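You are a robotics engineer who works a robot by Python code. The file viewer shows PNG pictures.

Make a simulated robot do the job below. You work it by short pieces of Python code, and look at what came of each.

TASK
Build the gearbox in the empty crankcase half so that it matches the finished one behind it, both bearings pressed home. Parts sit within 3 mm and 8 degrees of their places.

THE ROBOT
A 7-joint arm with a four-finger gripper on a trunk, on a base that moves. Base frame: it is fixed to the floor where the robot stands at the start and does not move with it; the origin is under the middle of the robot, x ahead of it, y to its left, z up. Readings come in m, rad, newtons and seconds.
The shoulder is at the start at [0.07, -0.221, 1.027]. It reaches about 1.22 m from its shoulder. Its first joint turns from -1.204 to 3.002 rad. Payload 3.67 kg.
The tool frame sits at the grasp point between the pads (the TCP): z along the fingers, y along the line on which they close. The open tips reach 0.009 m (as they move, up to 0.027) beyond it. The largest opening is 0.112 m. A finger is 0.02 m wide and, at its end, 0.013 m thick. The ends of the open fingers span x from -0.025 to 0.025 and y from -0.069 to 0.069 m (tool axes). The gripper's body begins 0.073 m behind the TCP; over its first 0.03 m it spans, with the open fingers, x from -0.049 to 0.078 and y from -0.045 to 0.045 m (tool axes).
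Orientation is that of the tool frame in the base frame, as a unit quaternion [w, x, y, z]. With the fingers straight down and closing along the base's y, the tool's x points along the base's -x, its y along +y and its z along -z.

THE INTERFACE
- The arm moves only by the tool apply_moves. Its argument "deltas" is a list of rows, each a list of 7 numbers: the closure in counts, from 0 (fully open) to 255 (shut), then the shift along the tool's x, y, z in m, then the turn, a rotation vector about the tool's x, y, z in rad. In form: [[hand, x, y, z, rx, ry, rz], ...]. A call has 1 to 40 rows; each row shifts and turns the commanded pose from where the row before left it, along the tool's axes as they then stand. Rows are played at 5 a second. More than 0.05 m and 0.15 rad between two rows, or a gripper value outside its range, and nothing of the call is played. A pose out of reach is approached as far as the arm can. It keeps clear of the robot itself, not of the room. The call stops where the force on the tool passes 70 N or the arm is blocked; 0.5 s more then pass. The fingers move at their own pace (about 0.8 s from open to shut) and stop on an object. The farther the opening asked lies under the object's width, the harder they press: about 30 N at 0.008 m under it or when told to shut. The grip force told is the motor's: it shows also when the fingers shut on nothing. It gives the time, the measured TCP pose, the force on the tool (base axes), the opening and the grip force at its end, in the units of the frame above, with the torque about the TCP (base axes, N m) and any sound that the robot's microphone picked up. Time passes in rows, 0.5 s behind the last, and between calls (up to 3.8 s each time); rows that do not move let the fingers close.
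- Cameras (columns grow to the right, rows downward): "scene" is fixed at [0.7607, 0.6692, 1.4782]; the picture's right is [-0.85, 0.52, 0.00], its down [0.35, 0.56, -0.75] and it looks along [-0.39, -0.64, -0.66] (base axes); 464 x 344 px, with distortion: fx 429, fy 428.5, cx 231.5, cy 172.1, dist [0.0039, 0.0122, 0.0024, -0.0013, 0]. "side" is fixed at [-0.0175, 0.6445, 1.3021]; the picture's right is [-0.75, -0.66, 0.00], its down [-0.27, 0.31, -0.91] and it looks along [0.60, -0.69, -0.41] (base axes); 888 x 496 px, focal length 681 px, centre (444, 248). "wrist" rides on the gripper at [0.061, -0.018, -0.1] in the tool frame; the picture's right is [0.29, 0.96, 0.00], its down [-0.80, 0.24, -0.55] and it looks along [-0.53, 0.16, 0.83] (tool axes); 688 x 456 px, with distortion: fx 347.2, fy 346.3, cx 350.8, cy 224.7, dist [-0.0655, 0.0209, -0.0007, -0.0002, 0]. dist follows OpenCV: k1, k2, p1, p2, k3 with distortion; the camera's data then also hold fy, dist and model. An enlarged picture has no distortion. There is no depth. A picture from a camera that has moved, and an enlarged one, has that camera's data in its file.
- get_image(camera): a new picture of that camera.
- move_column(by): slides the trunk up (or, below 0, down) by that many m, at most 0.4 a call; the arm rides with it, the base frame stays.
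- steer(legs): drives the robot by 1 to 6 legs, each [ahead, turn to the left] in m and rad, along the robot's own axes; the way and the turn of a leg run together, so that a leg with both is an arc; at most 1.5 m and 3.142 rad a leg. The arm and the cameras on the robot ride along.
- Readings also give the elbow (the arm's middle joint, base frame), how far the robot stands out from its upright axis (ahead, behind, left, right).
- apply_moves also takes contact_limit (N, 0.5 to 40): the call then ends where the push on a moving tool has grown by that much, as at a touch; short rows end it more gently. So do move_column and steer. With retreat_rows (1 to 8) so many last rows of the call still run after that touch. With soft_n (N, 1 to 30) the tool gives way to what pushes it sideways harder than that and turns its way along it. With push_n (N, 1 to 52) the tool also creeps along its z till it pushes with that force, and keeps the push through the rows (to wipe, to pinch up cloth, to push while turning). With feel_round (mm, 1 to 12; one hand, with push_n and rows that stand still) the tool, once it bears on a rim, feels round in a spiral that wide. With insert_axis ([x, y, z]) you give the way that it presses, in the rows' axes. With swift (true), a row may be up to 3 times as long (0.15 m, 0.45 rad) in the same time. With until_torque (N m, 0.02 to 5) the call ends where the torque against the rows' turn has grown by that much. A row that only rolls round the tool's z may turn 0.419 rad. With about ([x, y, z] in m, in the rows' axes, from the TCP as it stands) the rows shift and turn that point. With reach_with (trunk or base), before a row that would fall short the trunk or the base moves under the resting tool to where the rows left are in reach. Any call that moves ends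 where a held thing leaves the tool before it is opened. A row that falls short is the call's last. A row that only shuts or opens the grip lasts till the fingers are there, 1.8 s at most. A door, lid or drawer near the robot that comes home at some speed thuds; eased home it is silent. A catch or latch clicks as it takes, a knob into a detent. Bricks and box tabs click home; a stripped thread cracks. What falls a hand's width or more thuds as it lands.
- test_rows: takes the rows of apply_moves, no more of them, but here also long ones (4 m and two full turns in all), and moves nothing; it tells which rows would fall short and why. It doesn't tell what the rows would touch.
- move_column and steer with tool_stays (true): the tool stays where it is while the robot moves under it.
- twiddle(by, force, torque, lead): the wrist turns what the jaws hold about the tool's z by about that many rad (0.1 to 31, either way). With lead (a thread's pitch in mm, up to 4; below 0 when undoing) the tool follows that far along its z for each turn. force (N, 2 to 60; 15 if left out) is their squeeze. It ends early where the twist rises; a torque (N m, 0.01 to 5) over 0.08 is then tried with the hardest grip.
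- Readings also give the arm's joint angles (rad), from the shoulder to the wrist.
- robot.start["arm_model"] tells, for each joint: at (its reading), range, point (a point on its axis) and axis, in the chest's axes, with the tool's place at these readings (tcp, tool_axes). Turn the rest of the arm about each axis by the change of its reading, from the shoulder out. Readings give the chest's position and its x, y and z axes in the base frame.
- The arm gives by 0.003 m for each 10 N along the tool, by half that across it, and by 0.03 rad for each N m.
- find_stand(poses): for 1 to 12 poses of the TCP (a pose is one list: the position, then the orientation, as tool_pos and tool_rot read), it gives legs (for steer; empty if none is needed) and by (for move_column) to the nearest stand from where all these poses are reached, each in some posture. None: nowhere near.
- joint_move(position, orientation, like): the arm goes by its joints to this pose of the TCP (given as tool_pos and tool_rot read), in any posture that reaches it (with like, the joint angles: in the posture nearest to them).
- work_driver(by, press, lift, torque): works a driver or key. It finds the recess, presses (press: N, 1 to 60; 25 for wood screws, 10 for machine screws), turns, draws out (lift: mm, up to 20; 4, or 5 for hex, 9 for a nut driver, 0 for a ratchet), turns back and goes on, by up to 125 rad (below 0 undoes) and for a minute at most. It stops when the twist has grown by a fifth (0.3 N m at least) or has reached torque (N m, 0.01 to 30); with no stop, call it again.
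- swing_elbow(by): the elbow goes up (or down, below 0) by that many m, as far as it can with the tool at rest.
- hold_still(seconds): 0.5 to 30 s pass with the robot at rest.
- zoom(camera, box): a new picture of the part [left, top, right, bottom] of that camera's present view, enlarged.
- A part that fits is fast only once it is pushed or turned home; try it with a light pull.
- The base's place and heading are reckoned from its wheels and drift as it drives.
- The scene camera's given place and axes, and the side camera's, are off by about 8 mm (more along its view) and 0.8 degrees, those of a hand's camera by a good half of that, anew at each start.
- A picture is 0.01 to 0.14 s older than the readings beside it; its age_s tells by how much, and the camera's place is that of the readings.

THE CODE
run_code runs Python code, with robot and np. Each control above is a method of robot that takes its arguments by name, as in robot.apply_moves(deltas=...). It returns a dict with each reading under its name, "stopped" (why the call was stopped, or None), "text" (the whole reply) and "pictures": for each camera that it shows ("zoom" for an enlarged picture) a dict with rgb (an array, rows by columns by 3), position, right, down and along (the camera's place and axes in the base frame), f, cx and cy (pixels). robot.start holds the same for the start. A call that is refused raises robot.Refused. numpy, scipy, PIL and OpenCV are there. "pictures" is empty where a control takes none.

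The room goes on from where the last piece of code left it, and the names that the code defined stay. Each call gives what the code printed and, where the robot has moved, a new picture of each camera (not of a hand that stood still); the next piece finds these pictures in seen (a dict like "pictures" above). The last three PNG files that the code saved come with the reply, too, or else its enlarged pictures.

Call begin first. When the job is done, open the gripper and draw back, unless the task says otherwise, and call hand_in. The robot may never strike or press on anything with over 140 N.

Request:
begin()

```text
The code runs in /workdir/runs/start0.
time: 0.0
tool_pos: [0.2671, 0.3505, 1.1387]
tool_rot: [0.0, 0.0, 1.0, 0.0]
ft_force: [0.0, -0.6, -0.1]
torque: [0.02, 0.01, 0.05]
width: 0.112
grasp_force: 0.1
joint angles: [2.14, -0.218, 1.92, 1.77, 2.155, 1.642, -1.033]
elbow: [0.4826, -0.0768, 1.3064]
trunk travel left (down, up): [-0.475, 0.365]
robot x, y, heading: [-0.0002, -0.006, -0.002]
stands out: [0.582, 0.28, 0.428, 0.301]
chest position: [-0.0007, -0.0003, 1.0273]
chest axes: [[1.0, 0.0, -0.0001], [0.0, 1.0, 0.0], [0.0001, 0.0, 1.0]]
at 0 s; pictures: scene, wrist, side
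```

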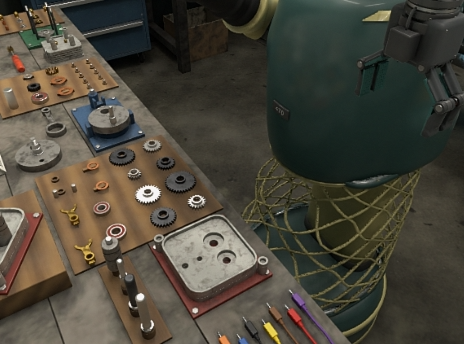

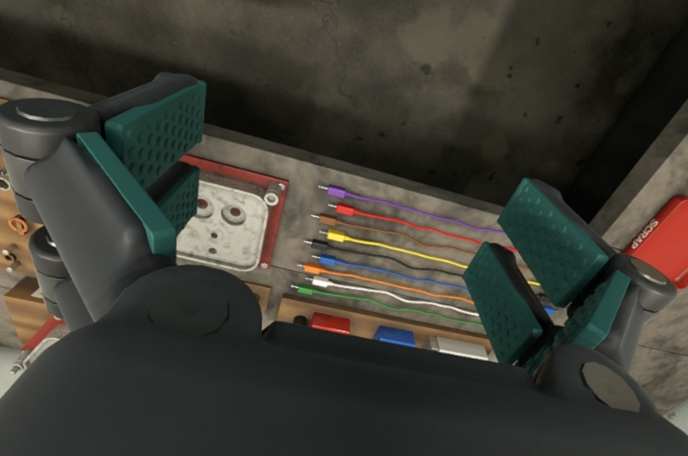

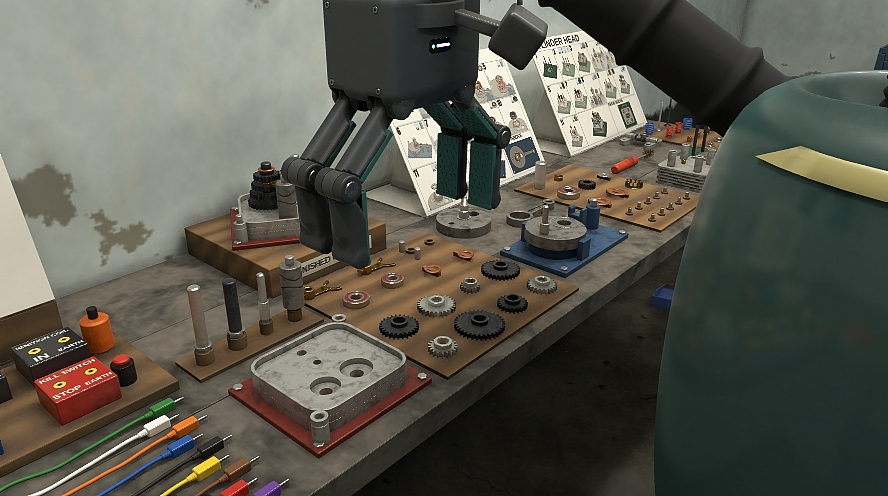

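```python
from PIL import Image
import cv2, pprint
print({k:(v if k!='pictures' else None) for k,v in robot.start.items() if k!='text'})
for c,p in robot.start['pictures'].items():
    print(c,{k:v for k,v in p.items() if k!='rgb'})
def zoom(cam,box,name=None):
    r=robot.zoom(camera=cam,box=box)
    p=r['pictures']['zoom']
    if name: Image.fromarray(p['rgb']).save(name)
    return p
z1=zoom('side',[180,140,400,290],'a.png')
z2=zoom('side',[290,220,590,380],'b.png')
z3=zoom('side',[170,240,440,460],'c.png')
print(z1['rgb'].shape,{k:v for k,v in z1.items() if k!='rgb'})
```

```text
{'stopped': None, 'time': 0.0, 'tool_pos': [0.2671, 0.3505, 1.1387], 'tool_rot': [0.0, 0.0, 1.0, 0.0], 'ft_force': [0.0, -0.6, -0.1], 'torque': [0.02, 0.01, 0.05], 'width': 0.112, 'grasp_force': 0.1, 'joint angles': [2.14, -0.218, 1.92, 1.77, 2.155, 1.642, -1.033], 'elbow': [0.4826, -0.0768, 1.3064], 'trunk travel left (down, up)': [-0.475, 0.365], 'robot x, y, heading': [-0.0002, -0.006, -0.002], 'stands out': [0.582, 0.28, 0.428, 0.301], 'chest position': [-0.0007, -0.0003, 1.0273], 'chest axes': [[1.0, 0.0, -0.0001], [0.0, 1.0, 0.0], [0.0001, 0.0, 1.0]], 'pictures': None, 'arm_model': {'at': [2.13942, -0.21747, 1.91916, 1.76941, 2.15566, 1.64218, -1.03393], 'range': [[-1.15192, 2.96706], [-0.40143, 2.56563], [-2.56563, 2.56563], [0.03491, 2.51327], [-2.86234, 2.86234], [-2.00713, 2.00713], [-3.00197, 3.00197]], 'point': [[0.0699, -0.1362, 0.0001], [0.0699, -0.2215, 0.0001], [0.1982, -0.1878, 0.0821], [0.4847, -0.0757, 0.2801], [0.4333, 0.0703, 0.3112], [0.2668, 0.3501, 0.3344], [0.2668, 0.3501, 0.2794]], 'axis': [[0.0, -1.0, 0.0], [0.5386, 0.0, -0.8426], [0.8227, 0.2157, 0.5259], [-0.4442, -0.3333, 0.8316], [-0.51, 0.8572, 0.0712], [-0.8594, -0.5113, -0.0001], [0.0002, 0.0, -1.0]], 'slides':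 [False, False, False, False, False, False, False], 'tcp': [0.2669, 0.3501, 0.1129], 'tool_axes': [[-1.0, 0.0001, -0.0002], [0.0001, 1.0, 0.0], [0.0002, 0.0, -1.0]]}}
scene {'position': array([0.7607, 0.6692, 1.4782]), 'right': array([-0.8514,  0.5245,  0.    ]), 'down': array([ 0.3467,  0.5629, -0.7503]), 'along': array([-0.3935, -0.6388, -0.6611]), 'f': 429.0, 'cx': 231.5, 'cy': 172.1, 'fy': 428.5, 'dist': array([ 0.0039,  0.0122,  0.0024, -0.0013,  0.    ]), 'model': 'radial', 'age_s': 0.088}
wrist {'position': array([0.207 , 0.331 , 1.2395]), 'right': array([-2.877e-01,  9.577e-01,  6.000e-04]), 'down': array([0.7979, 0.2394, 0.5532]), 'along': array([ 0.5298,  0.1596, -0.8331]), 'f': 347.2, 'cx': 350.8, 'cy': 224.7, 'fy': 346.3, 'dist': array([-0.0655,  0.0209, -0.0007, -0.0002,  0.    ]), 'model': 'radial', 'age_s': 0.083}
side {'position': array([-0.0175,  0.6445,  1.3021]), 'right': array([-0.7532, -0.6578,  0.    ]), 'down': array([-0.2722,  0.3116, -0.9104]), 'along': array([ 0.5989, -0.6857, -0.4137]), 'f': 681.4, 'cx': 444.0, 'cy': 248.0, 'age_s': 0.093}
(496, 888, 3) {'position': array([-0.0175,  0.6445,  1.3021]), 'right': array([-0.7532, -0.6578,  0.    ]), 'down': array([-0.2722,  0.3116, -0.9104]), 'along': array([ 0.5989, -0.6857, -0.4137]), 'f': 2253.1, 'cx': 953.2, 'cy': 357.1, 'age_s': 0.093}
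at 0 s; pictures: a.png, b.png, c.png
```

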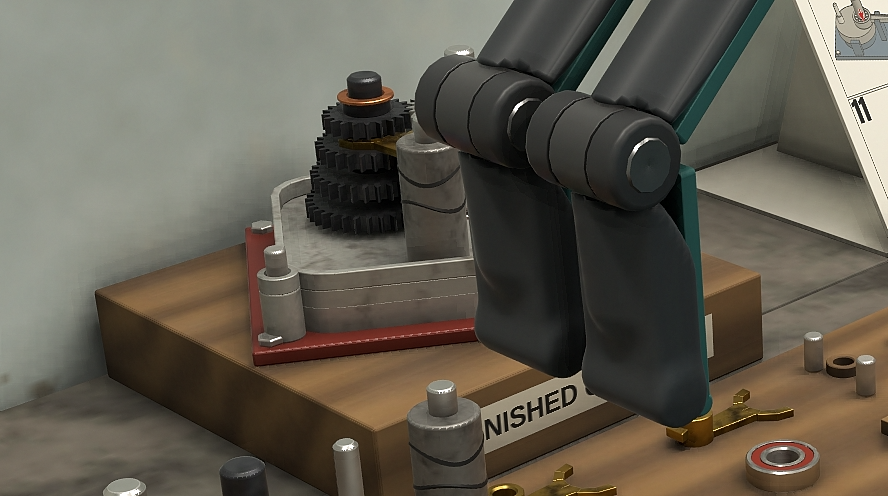

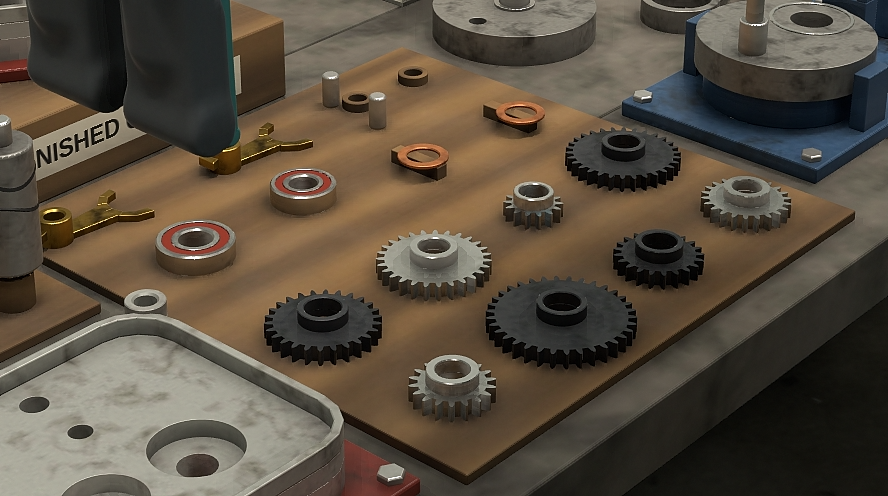

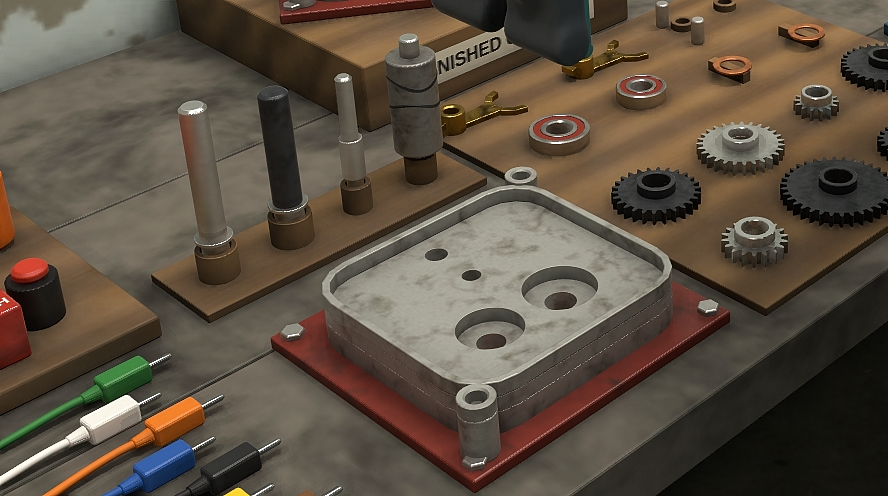

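```python
z1=zoom('scene',[0,180,130,320],'a.png')
z2=zoom('scene',[30,120,230,280],'b.png')
z3=zoom('scene',[90,205,290,344],'c.png')
```

```text
at 0 s; pictures: a.png, b.png, c.png
```

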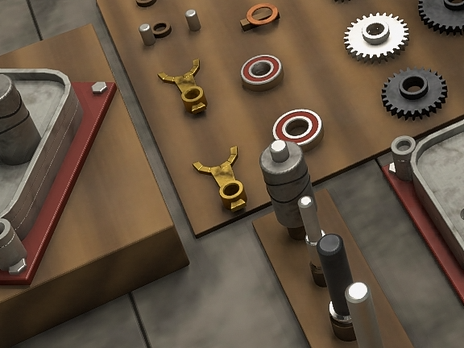

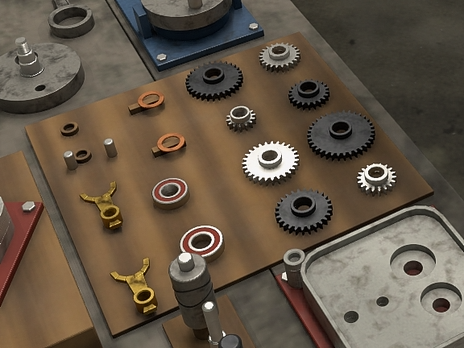

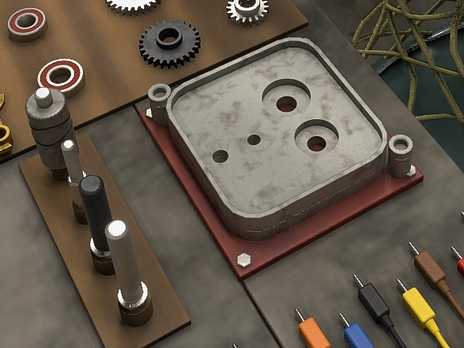

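```python
from scipy.spatial.transform import Rotation as Rot
np.set_printoptions(precision=4,suppress=True,linewidth=150)
def q2R(q): return Rot.from_quat([q[1],q[2],q[3],q[0]]).as_matrix()
def R2q(R):
    x,y,z,w=Rot.from_matrix(R).as_quat(); return [w,x,y,z]
def camK(p): return np.array([[p['f'],0,p['cx']],[0,p.get('fy',p['f']),p['cy']],[0,0,1.]])
def camR(p):
    M=np.array([p['right'],p['down'],p['along']],float).T
    U,_,V=np.linalg.svd(M); return U@V
def ray(p,uv):
    d=p.get('dist',None)
    if d is not None:
        n=cv2.undistortPoints(np.array([[uv]],float),camK(p),np.array(d,float))[0,0]
    else:
        n=[(uv[0]-p['cx'])/p['f'],(uv[1]-p['cy'])/p.get('fy',p['f'])]
    v=camR(p)@np.array([n[0],n[1],1.]); return np.array(p['position'],float),v/np.linalg.norm(v)
def proj(p,X):
    X=np.atleast_2d(np.array(X,float))
    Xc=(X-np.array(p['position']))@camR(p)
    d=p.get('dist',None)
    uv,_=cv2.projectPoints(Xc,np.zeros(3),np.zeros(3),camK(p),np.zeros(5) if d is None else np.array(d,float))
    return uv[:,0,:]
def onz(p,uv,z):
    o,v=ray(p,uv); return o+v*(z-o[2])/v[2]
def tri(*obs):
    A=np.zeros((3,3));b=np.zeros(3);rs=[]
    for p,uv in obs:
        o,v=ray(p,uv);M=np.eye(3)-np.outer(v,v);A+=M;b+=M@o;rs.append((o,v))
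    X=np.linalg.solve(A,b)
    return X,[float(np.linalg.norm(np.cross(X-o,v))) for o,v in rs]
S0=robot.start['pictures']
sc,sd=S0['scene'],S0['side']
print('seat1',tri((sc,(213,241)),(sd,(356,367))))
print('seat2',tri((sc,(226,258)),(sd,(324,386))))
print('hole drum',tri((sc,(184,265)),(sd,(300,353))))
print('white gear',tri((sc,(148,191)),(sd,(436,298))))
print('big gear',tri((sc,(180,178)),(sd,(479,318))))
print('shaft top',tri((sc,(140,297)),(sd,(194,288))))
print('drum top',tri((sc,(109,239)),(sd,(290,258))))
print('board corner',tri((sc,(223,207)),(sd,(448,376))))
print('red corner',tri((sc,(193,318)),(sd,(229,391))))
print('finished drum', onz(sd,(265,163),0.97))
```

```text
seat1 (array([0.5124, 0.1984, 0.8341]), [0.00022040964528288984, 0.00022040964528283137])
seat2 (array([0.5122, 0.247 , 0.8341]), [0.0007335248280334751, 0.0007335248280334837])
hole drum (array([0.5861, 0.2228, 0.836 ]), [0.0016547812564933694, 0.001654781256493245])
white gear (array([ 0.5616, -0.0009,  0.8286]), [3.4801096017733865e-05, 3.480109601768394e-05])
big gear (array([ 0.4829, -0.003 ,  0.826 ]), [0.0013581748119835474, 0.0013581748119834952])
shaft top (array([0.6893, 0.2944, 0.9176]), [0.0004357423985393899, 0.0004357423985392309])
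drum top (array([0.6892, 0.1535, 0.907 ]), [0.0009474394630760971, 0.0009474394630762119])
board corner (array([0.4393, 0.1131, 0.8111]), [0.0010143930108431247, 0.001014393010843151])
red corner (array([0.6152, 0.3092, 0.8112]), [0.0002544906509690057, 0.000254490650969078])
finished drum [0.9016 0.034  0.97  ]
at 0 s; pictures: none, as the robot has not moved
```

```python
import time
ST={'r':robot.start,'g':0}
def upd(r):
    ST['r']=r; return r
def pose():
    r=ST['r']; return np.array(r['tool_pos'],float),q2R(r['tool_rot'])
def Rdown(yaw=0.,tilt=0.,roll=0.):
    # yaw about base z from the start orientation; tilt about tool y; roll about tool x
    R0=np.array([[-1,0,0],[0,1,0],[0,0,-1.]])
    return Rot.from_euler('z',yaw,degrees=True).as_matrix()@R0@Rot.from_euler('y',tilt,degrees=True).as_matrix()@Rot.from_euler('x',roll,degrees=True).as_matrix()
def rows_to(p0,R0,p1,R1,g,step=0.03,astep=0.12,n=None):
    rv=Rot.from_matrix(R0.T@R1).as_rotvec()
    if n is None: n=int(max(1,np.ceil(np.linalg.norm(p1-p0)/step),np.ceil(np.linalg.norm(rv)/astep)))
    rows=[];R=R0.copy();dR=Rot.from_rotvec(rv/n).as_matrix()
    for i in range(n):
        d=R.T@((p1-p0)/n); rows.append([int(g)]+[float(x) for x in d]+[float(x) for x in rv/n]); R=R@dR
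    return rows
def brief(r):
    print('t',r['time'],'pos',r['tool_pos'],'rot',r['tool_rot'],'F',r['ft_force'],'T',r['torque'],'w',r['width'],'gf',r['grasp_force'],'stop',r['stopped'])
def play(rows,**kw):
    r=None
    for i in range(0,len(rows),40):
        r=upd(robot.apply_moves(deltas=rows[i:i+40],**kw)); ST['g']=rows[min(i+39,len(rows)-1)][0]
        if r['stopped']: break
    return r
def goto(p1,R1=None,g=None,step=0.03,astep=0.12,v=True,**kw):
    p0,R0=pose(); p1=np.array(p1,float)
    if R1 is None: R1=R0
    if g is None: g=ST['g']
    r=play(rows_to(p0,R0,p1,R1,g,step,astep),**kw)
    if v: brief(r)
    return r
def test(p1,R1):
    p0,R0=pose()
    print(robot.test_rows(deltas=rows_to(p0,R0,np.array(p1,float),R1,ST['g'],0.2,0.5))['text'])
test([0.52,0.22,1.0],Rdown(0))
r=goto([0.52,0.22,1.0],Rdown(0))
print(r['text'])
```

```text
every row is in reach
t 2.7 pos [0.5206, 0.2192, 1.0018] rot [-0.001, 0.0, 1.0, 0.0] F [-0.8, 0.6, -0.5] T [-0.08, -0.02, -0.02] w 0.112 gf 0.0 stop None
time: 2.7
tool_pos: [0.5206, 0.2192, 1.0018]
tool_rot: [-0.001, 0.0, 1.0, 0.0]
ft_force: [-0.8, 0.6, -0.5]
torque: [-0.08, -0.02, -0.02]
width: 0.112
grasp_force: 0.0
joint angles: [1.864, 0.141, 1.682, 1.854, 1.894, 1.63, -1.403]
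elbow: [0.5672, -0.2579, 1.1798]
joints allow a turn about the tool's z of: [5.061, -1.571]
trunk travel left (down, up): [-0.475, 0.365]
robot x, y, heading: [-0.0002, -0.006, -0.002]
stands out: [0.648, 0.28, 0.3, 0.33]
chest position: [-0.0009, -0.0002, 1.0272]
chest axes: [[1.0, 0.0001, 0.0001], [-0.0001, 1.0, -0.0001], [-0.0001, 0.0001, 1.0]]
at 3 s; pictures: scene, wrist, side
```

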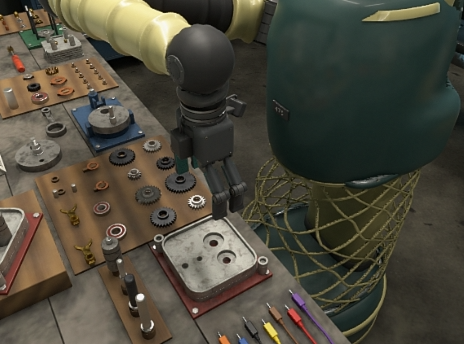

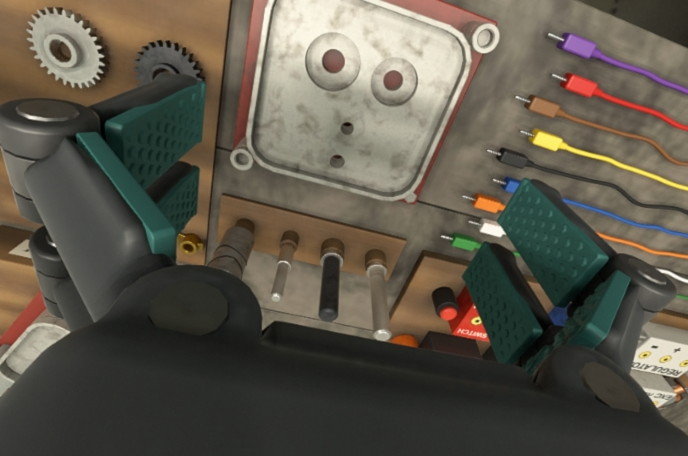

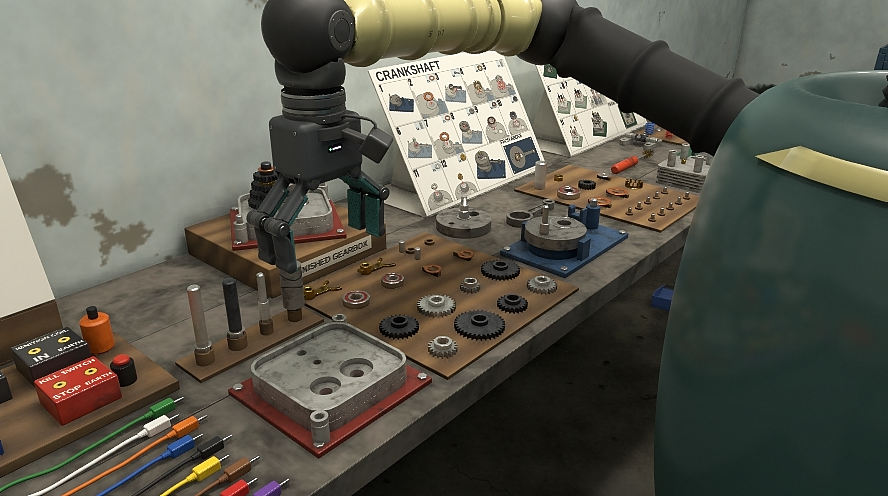

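```python
import pickle
V={}
def snap(name,zooms=()):
    r=robot.get_image(camera='wrist'); p=r['pictures']['wrist']
    tp,tR=pose()
    p=dict(p); p['tp']=tp; p['tR']=tR; V[name]=p
    return p
def wz(name,box,file=None):
    p=dict(zoom('wrist',box,file)); p['tp'],p['tR']=pose(); V[name]=p; return p
r=robot.get_image(camera='wrist'); print(r['text']); print(r.keys())
snap('c0'); wz('c0z',[210,0,530,215])
goto([0.55,0.15,1.10],Rdown(0))
snap('c1')
goto([0.80,0.05,1.08],Rdown(0))
snap('f0')
```

```text
taken
dict_keys(['stopped', 'text', 'taken', 'pictures'])
t 4.2 pos [0.5499, 0.1501, 1.0991] rot [-0.001, 0.0, 1.0, 0.001] F [-0.1, -0.5, 0.2] T [-0.02, 0.05, 0.0] w 0.112 gf 0.1 stop None
t 6.6 pos [0.7994, 0.0518, 1.0822] rot [-0.001, 0.001, 1.0, 0.001] F [-0.1, 0.2, -0.4] T [-0.04, 0.0, 0.02] w 0.112 gf 0.1 stop None
at 7 s; pictures: scene, wrist, side, 013_zoom.png
```

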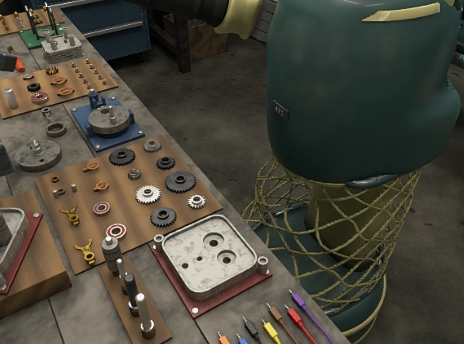

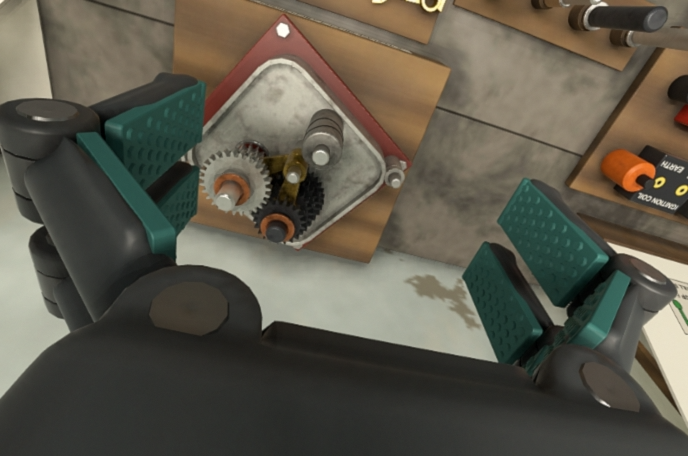

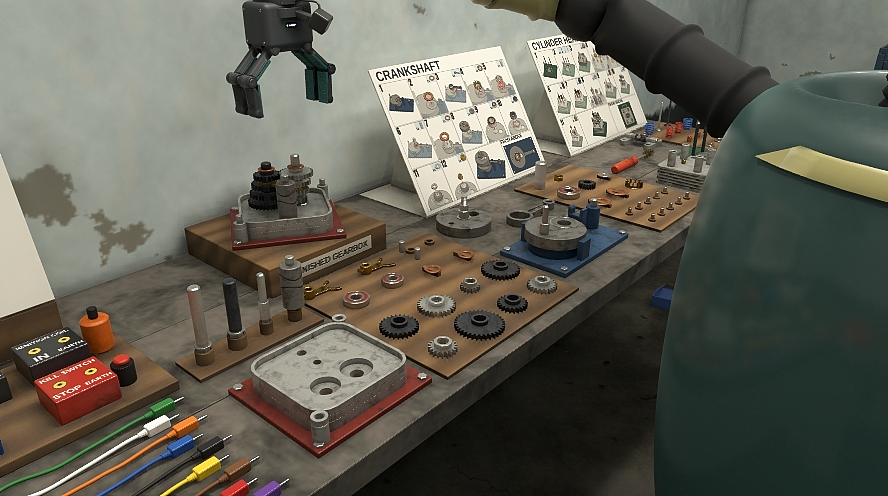

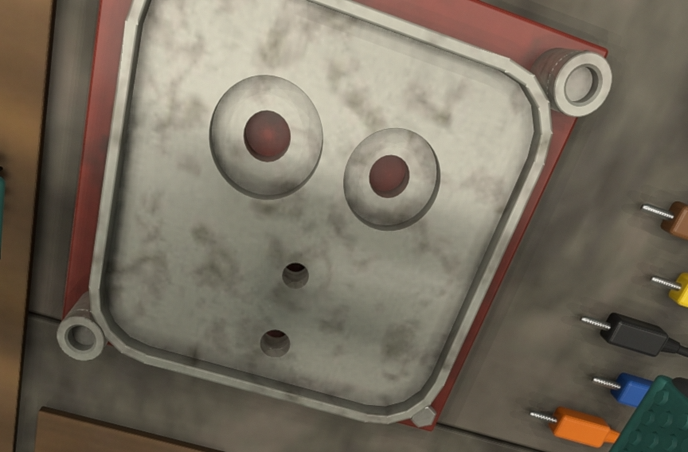

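```python
wz('f0z',[180,100,420,260],'a.png')
zs=zoom('side',[220,140,350,250],'b.png'); V['side_f']=zs
zs=zoom('side',[240,148,330,222],'c.png'); V['side_f2']=zs
```

```text
at 7 s; pictures: a.png, b.png, c.png
```

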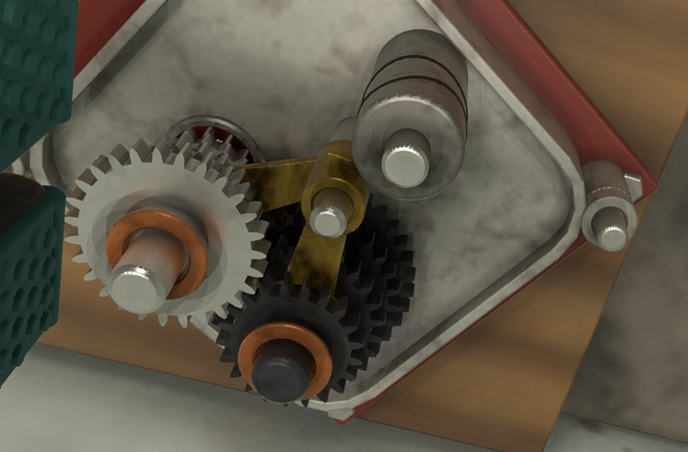

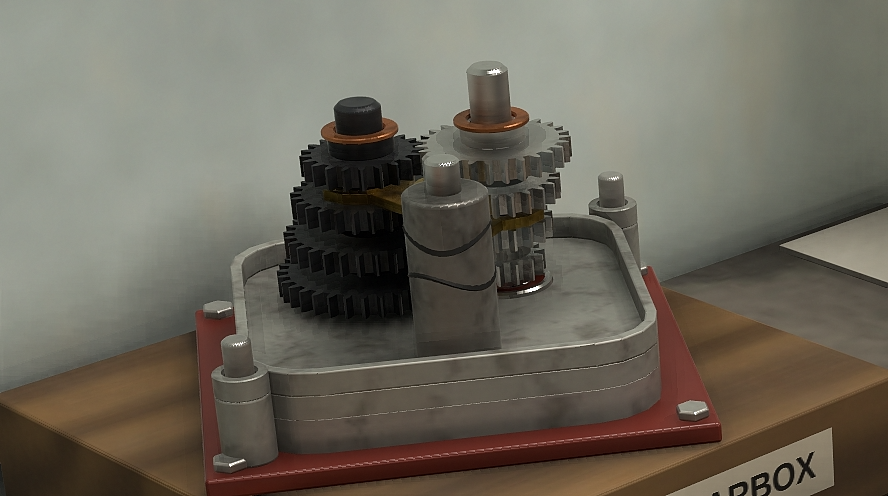

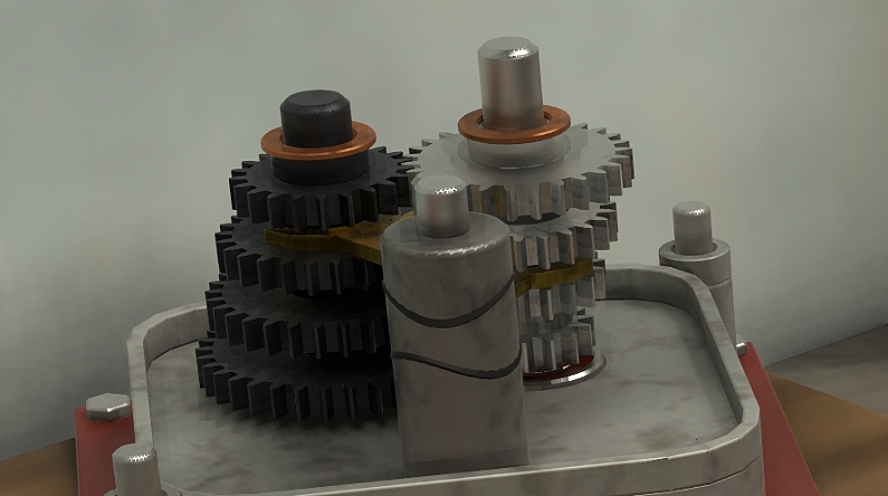

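```python
w=V['f0z'];s=V['side_f']
pts={'silver top':((137,291),(488,68)),'black top':((279,378),(358,103)),'rod top':((328,221),None),'drum top':((405,166),(441,161)),'dowel R':((612,238),(236,341))}
for k,(a,b) in pts.items():
    if b: print(k,tri((w,a),(s,b)))
print(onz(w,(328,221),0.97))
print(onz(V['f0'],(449,68),0.845),onz(V['f0'],(366,262),0.845), onz(V['f0'],(366,262),0.80))
print(tri((V['f0'],(449,68)),(sd,(251,265))),tri((V['f0'],(366,262)),(sd,(185,227))))
print('wall',onz(V['f0'],(420,252),0.80), onz(sd,(100,296),0.80))
```

```text
silver top (array([ 0.879 , -0.0132,  0.9764]), [0.0032444041823824145, 0.0032444041823822974])
black top (array([0.9047, 0.025 , 0.9657]), [0.004796833797472045, 0.004796833797472099])
drum top (array([0.8338, 0.0426, 0.9645]), [0.0036554447614854384, 0.0036554447614855928])
dowel R (array([0.8619, 0.113 , 0.9104]), [0.004377518111221739, 0.004377518111221876])
[0.8478 0.0253 0.97  ]
[0.7636 0.1334 0.845 ] [1.0005 0.1319 0.845 ] [1.0354 0.1452 0.8   ]
(array([0.7731, 0.1424, 0.8633]), [0.0174130215855116, 0.017413021585511647]) (array([0.9969, 0.1331, 0.8585]), [0.006850799684992596, 0.006850799684992644])
wall [0.9968 0.2117 0.8   ] [0.9911 0.296  0.8   ]
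at 7 s; pictures: none, as the robot has not moved
```

```python
goto([0.70,0.0,1.08],Rdown(0))
test([0.73,-0.01,0.97],Rdown(0,-58))
goto([0.70,-0.01,1.05],Rdown(0,-58))
goto([0.73,-0.01,0.97],Rdown(0,-58))
p=snap('f1')
print(proj(p,[[0.87,0.01,0.93]]))
```

```text
t 7.9 pos [0.6974, -0.002, 1.0785] rot [0.004, 0.001, 1.0, 0.0] F [-0.7, 0.5, 0.4] T [-0.02, 0.03, 0.03] w 0.112 gf 0.1 stop None
every row is in reach
t 10.1 pos [0.7022, -0.0104, 1.0508] rot [0.483, -0.002, 0.876, -0.001] F [0.8, -0.1, 0.6] T [0.02, -0.02, 0.0] w 0.112 gf 0.1 stop None
t 11.2 pos [0.7306, -0.0095, 0.9697] rot [0.485, 0.001, 0.875, 0.001] F [-0.2, -0.1, 0.4] T [0.01, -0.01, -0.03] w 0.112 gf 0.0 stop None
[[360.3466 168.1083]]
at 11 s; pictures: scene, wrist, side
```

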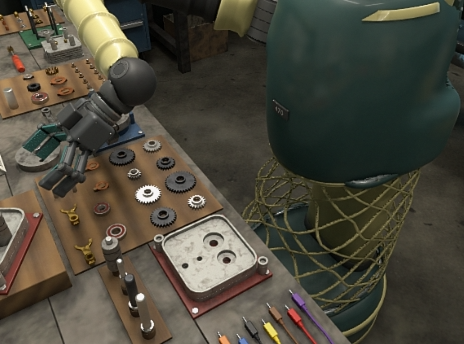

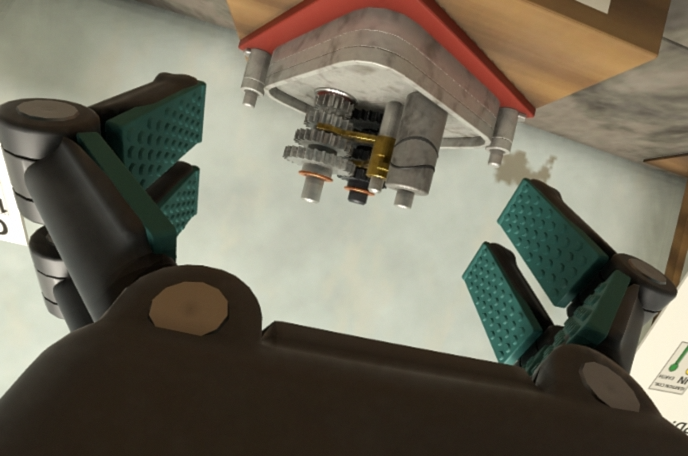

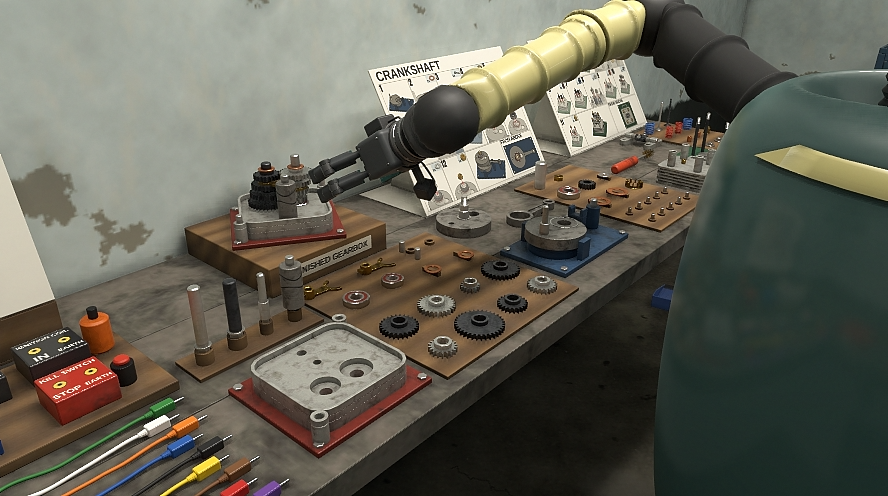

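```python
def virt(pos,X,half,W=900,H=900,up=(0,0,1)):
    pos=np.array(pos,float);X=np.array(X,float)
    a=X-pos;d=np.linalg.norm(a);a/=d
    up=np.array(up,float)
    rt=np.cross(a,up);rt/=np.linalg.norm(rt);dn=np.cross(a,rt)
    return dict(position=pos,right=rt,down=dn,along=a,f=W/2/(half/d),cx=(W-1)/2,cy=(H-1)/2,W=W,H=H)
def warp(src,vc,flags=cv2.INTER_CUBIC):
    Hm=camK(src)@camR(src).T@camR(vc)@np.linalg.inv(camK(vc))
    im=cv2.warpPerspective(src['rgb'],Hm,(vc['W'],vc['H']),flags=flags|cv2.WARP_INVERSE_MAP)
    m=np.zeros(src['rgb'].shape[:2],np.float32);m[2:-2,2:-2]=1
    m=cv2.warpPerspective(m,Hm,(vc['W'],vc['H']),flags=cv2.INTER_NEAREST|cv2.WARP_INVERSE_MAP)
    return im,m
def look(X,half,file=None,cam='wrist',W=900,H=900,up=(0,0,1),name=None,maxt=12):
    p=robot.get_image(camera=cam)['pictures'][cam]
    h,w=p['rgb'].shape[:2]
    vc=virt(p['position'],X,half,W,H,up)
    cs=[]
    for u in (0,W/2,W-1):
        for v in (0,H/2,H-1):
            o,d=ray(vc,(u,v)); cs.append(proj(p,o+d)[0])
    cs=np.array(cs);lo=np.maximum(cs.min(0)-2,0);hi=np.minimum(cs.max(0)+2,[w,h])
    z=min(6,max(1,vc['f']/p['f']))
    while True:
        tw,th=w/z,h/z
        nx=int(max(1,np.ceil((hi[0]-lo[0])/(tw*0.92))));ny=int(max(1,np.ceil((hi[1]-lo[1])/(th*0.92))))
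        if nx*ny<=maxt or z<=1: break
        z=max(1,z*0.93)
    out=np.zeros((H,W,3),np.float32);ws=np.zeros((H,W),np.float32)
    for i in range(nx):
        for j in range(ny):
            c=lo+(hi-lo)*np.array([(i+.5)/nx,(j+.5)/ny])
            l=np.clip(c[0]-tw/2,0,w-tw);t=np.clip(c[1]-th/2,0,h-th)
            zp=robot.zoom(camera=cam,box=[int(round(l)),int(round(t)),int(round(l+tw)),int(round(t+th))])['pictures']['zoom']
            im,m=warp(zp,vc); out+=im*m[...,None]; ws+=m
    vc['rgb']=(out/np.maximum(ws,1e-6)[...,None]).clip(0,255).astype(np.uint8)
    vc['tp'],vc['tR']=pose(); vc['cam']=cam
    vc['src']={k:v for k,v in p.items() if k!='rgb'}
    if name: V[name]=vc
    if file: Image.fromarray(vc['rgb']).save(file)
    return vc
t=time.time()
vc=look([0.87,0.015,0.93],0.07,'a.png',W=1000,H=800,name='f1v')
print(time.time()-t)
```

```text
9.38349461555481
at 11 s; pictures: a.png
```

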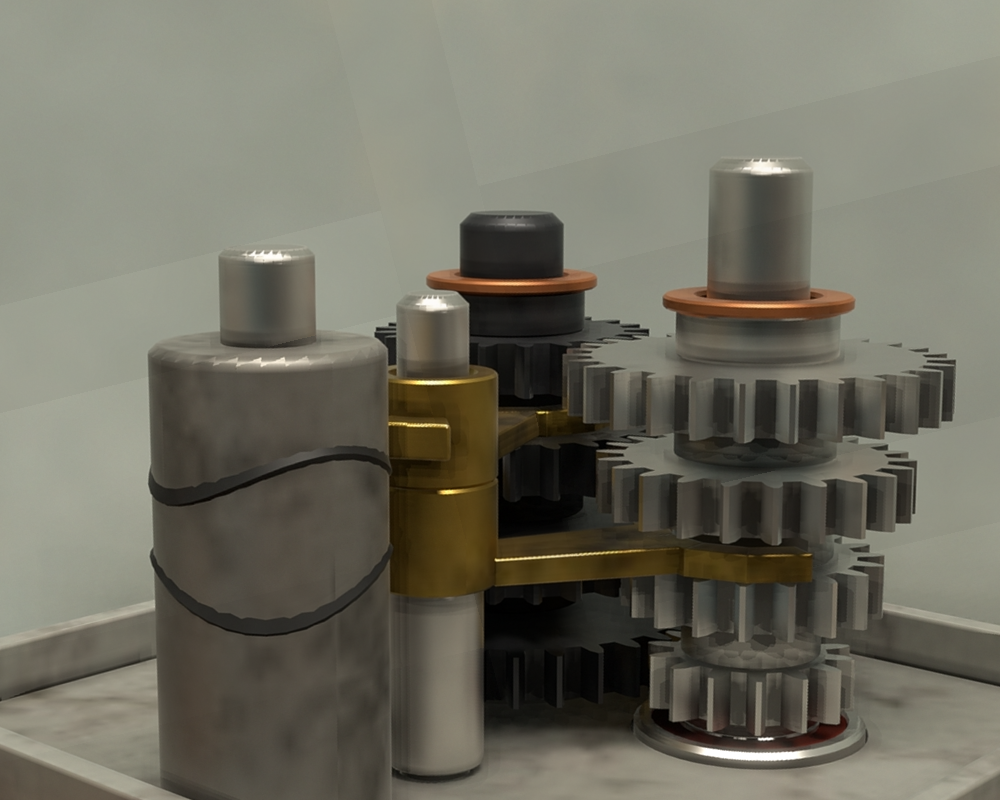

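```python
goto([0.70,0.0,1.06],Rdown(0,-58))
test([0.83,0.17,0.98],Rdown(-75,-55))
goto([0.78,0.17,1.06],Rdown(-75,-55))
goto([0.835,0.17,0.975],Rdown(-75,-55))
p=snap('f2')
vc=look([0.875,0.015,0.925],0.07,'a.png',W=1000,H=800,name='f2v')
```

```text
t 12.4 pos [0.6991, -0.001, 1.0608] rot [0.487, -0.002, 0.874, 0.0] F [-0.7, 0.0, 0.5] T [-0.03, -0.04, 0.0] w 0.112 gf 0.1 stop None
every row is in reach
t 15.0 pos [0.7819, 0.1703, 1.0569] rot [0.362, 0.541, 0.704, -0.282] F [-0.2, -0.6, -0.6] T [-0.01, -0.04, 0.05] w 0.112 gf 0.0 stop None
t 16.2 pos [0.8348, 0.1708, 0.9764] rot [0.367, 0.541, 0.702, -0.282] F [-0.6, 0.1, -0.3] T [0.02, 0.0, 0.04] w 0.112 gf 0.1 stop None
at 16 s; pictures: scene, wrist, side, a.png
```

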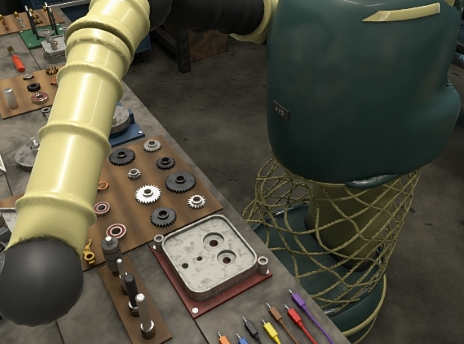

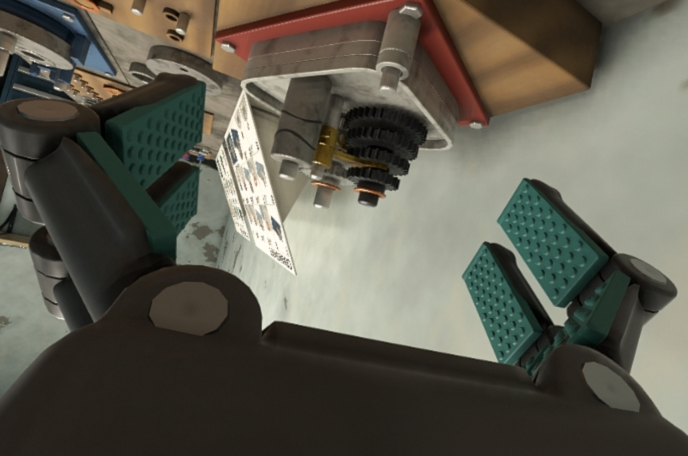

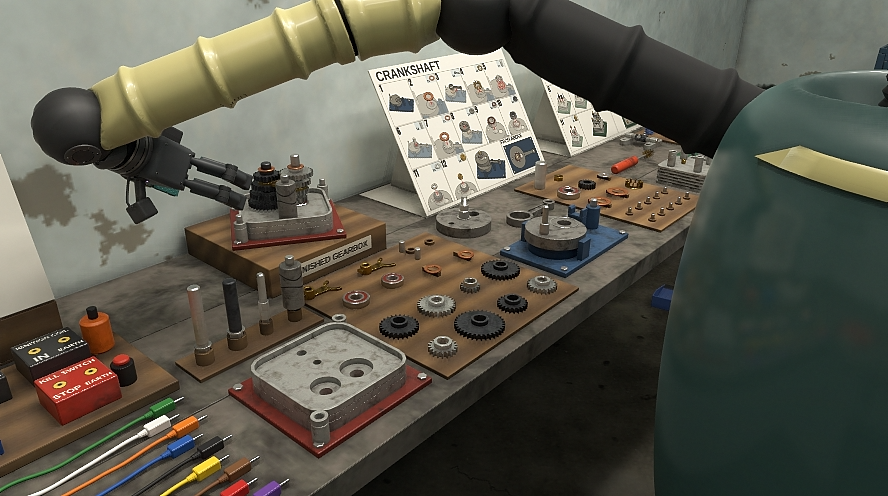

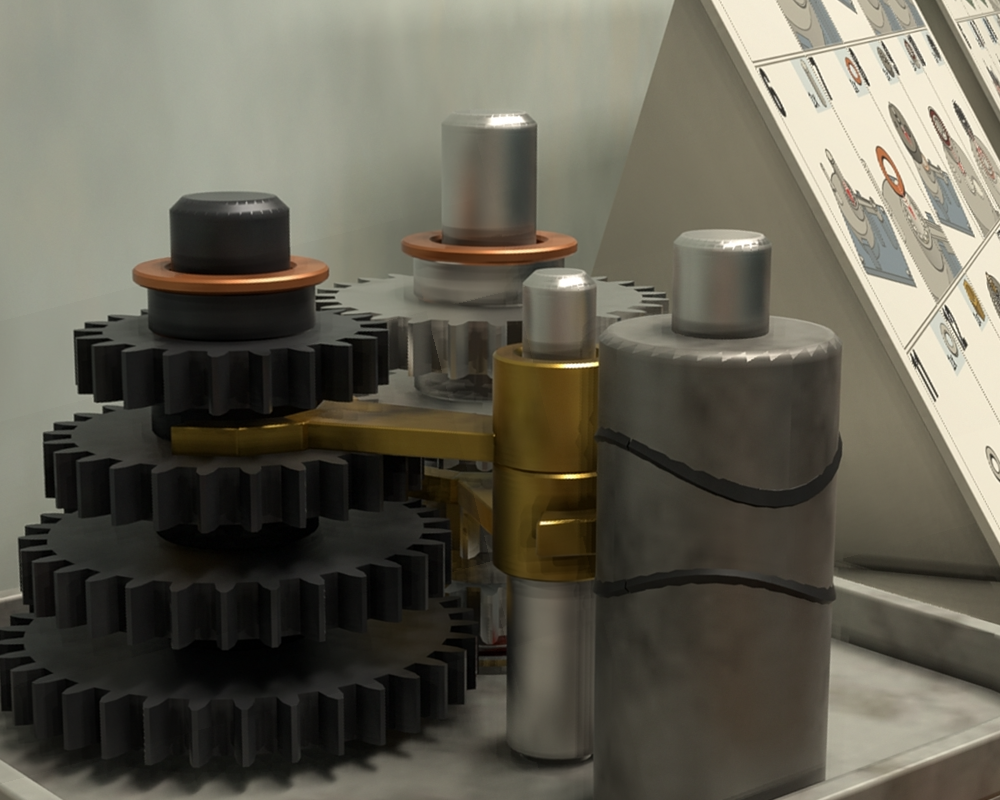

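```python
CAMP=np.array([0.061,-0.018,-0.1])
def tcp_for_cam(c,R): return np.array(c,float)-R@CAMP
goto([0.80,0.17,1.08],Rdown(-75,-55))
R=Rdown(-90,15)
t=tcp_for_cam([0.865,0.03,1.20],R); print(t)
goto(t,R)
p=snap('f3')
vc=look([0.87,0.02,0.92],0.11,'a.png',W=1000,H=1000,name='f3v',up=(1,0,0))
```

```text
t 17.4 pos [0.8029, 0.1699, 1.0798] rot [0.368, 0.54, 0.704, -0.28] F [0.3, -0.2, -0.6] T [-0.01, 0.02, 0.0] w 0.112 gf 0.1 stop None
[ 0.883  -0.003   1.0876]
t 20.0 pos [0.8798, -0.0029, 1.0895] rot [-0.093, 0.702, 0.7, 0.091] F [-0.5, -1.1, 0.9] T [-0.07, 0.04, 0.0] w 0.112 gf 0.0 stop None
at 20 s; pictures: scene, wrist, side, a.png
```

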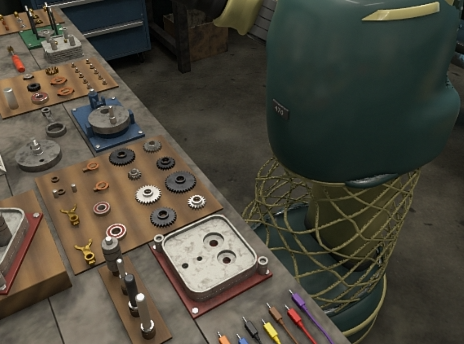

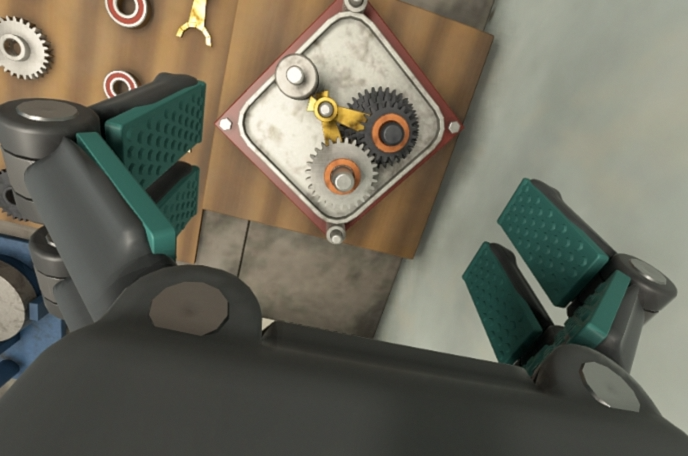

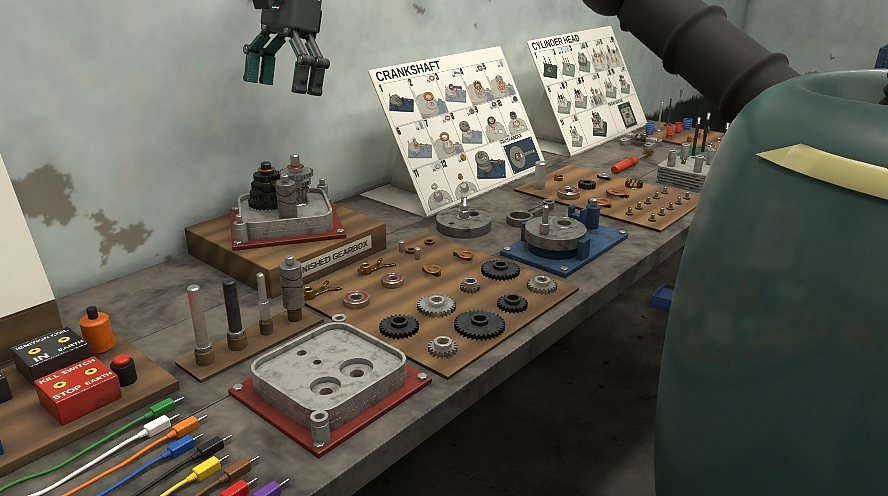

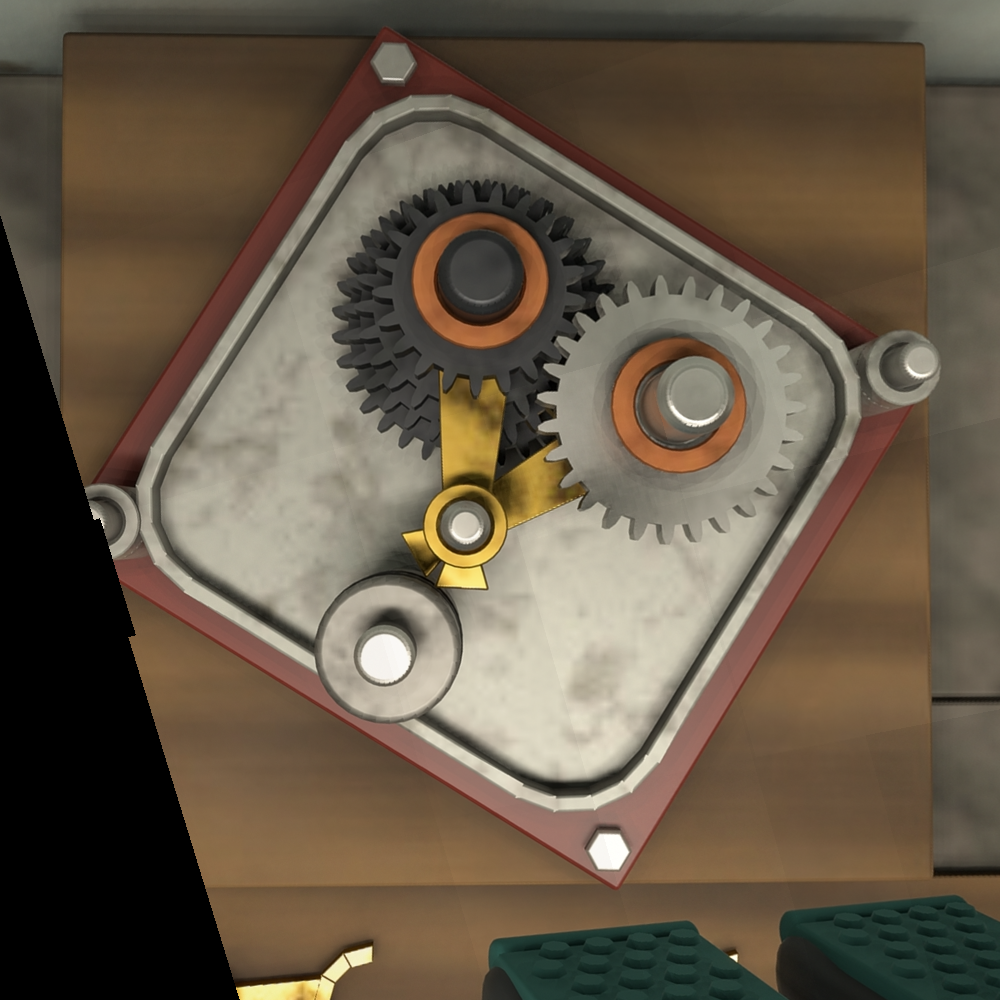

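```python
R=Rdown(-90,15)
goto(tcp_for_cam([0.67,0.05,1.14],R),R)
p=snap('b0')
vc=look([0.67,0.0,0.815],0.13,'a.png',W=1100,H=800,name='b0v',up=(1,0,0))
goto(tcp_for_cam([0.51,0.05,1.14],R),R)
p=snap('b1')
vc=look([0.51,0.0,0.815],0.13,'b.png',W=1100,H=800,name='b1v',up=(1,0,0))
```

```text
t 21.8 pos [0.6909, 0.0139, 1.0263] rot [-0.092, 0.7, 0.702, 0.093] F [-0.2, 0.1, 0.0] T [0.0, 0.05, 0.0] w 0.112 gf 0.0 stop None
t 23.4 pos [0.5245, 0.0177, 1.0293] rot [-0.091, 0.7, 0.702, 0.092] F [0.7, -0.5, 0.1] T [0.01, 0.0, -0.01] w 0.112 gf 0.1 stop None
at 23 s; pictures: scene, wrist, side, a.png, b.png
```

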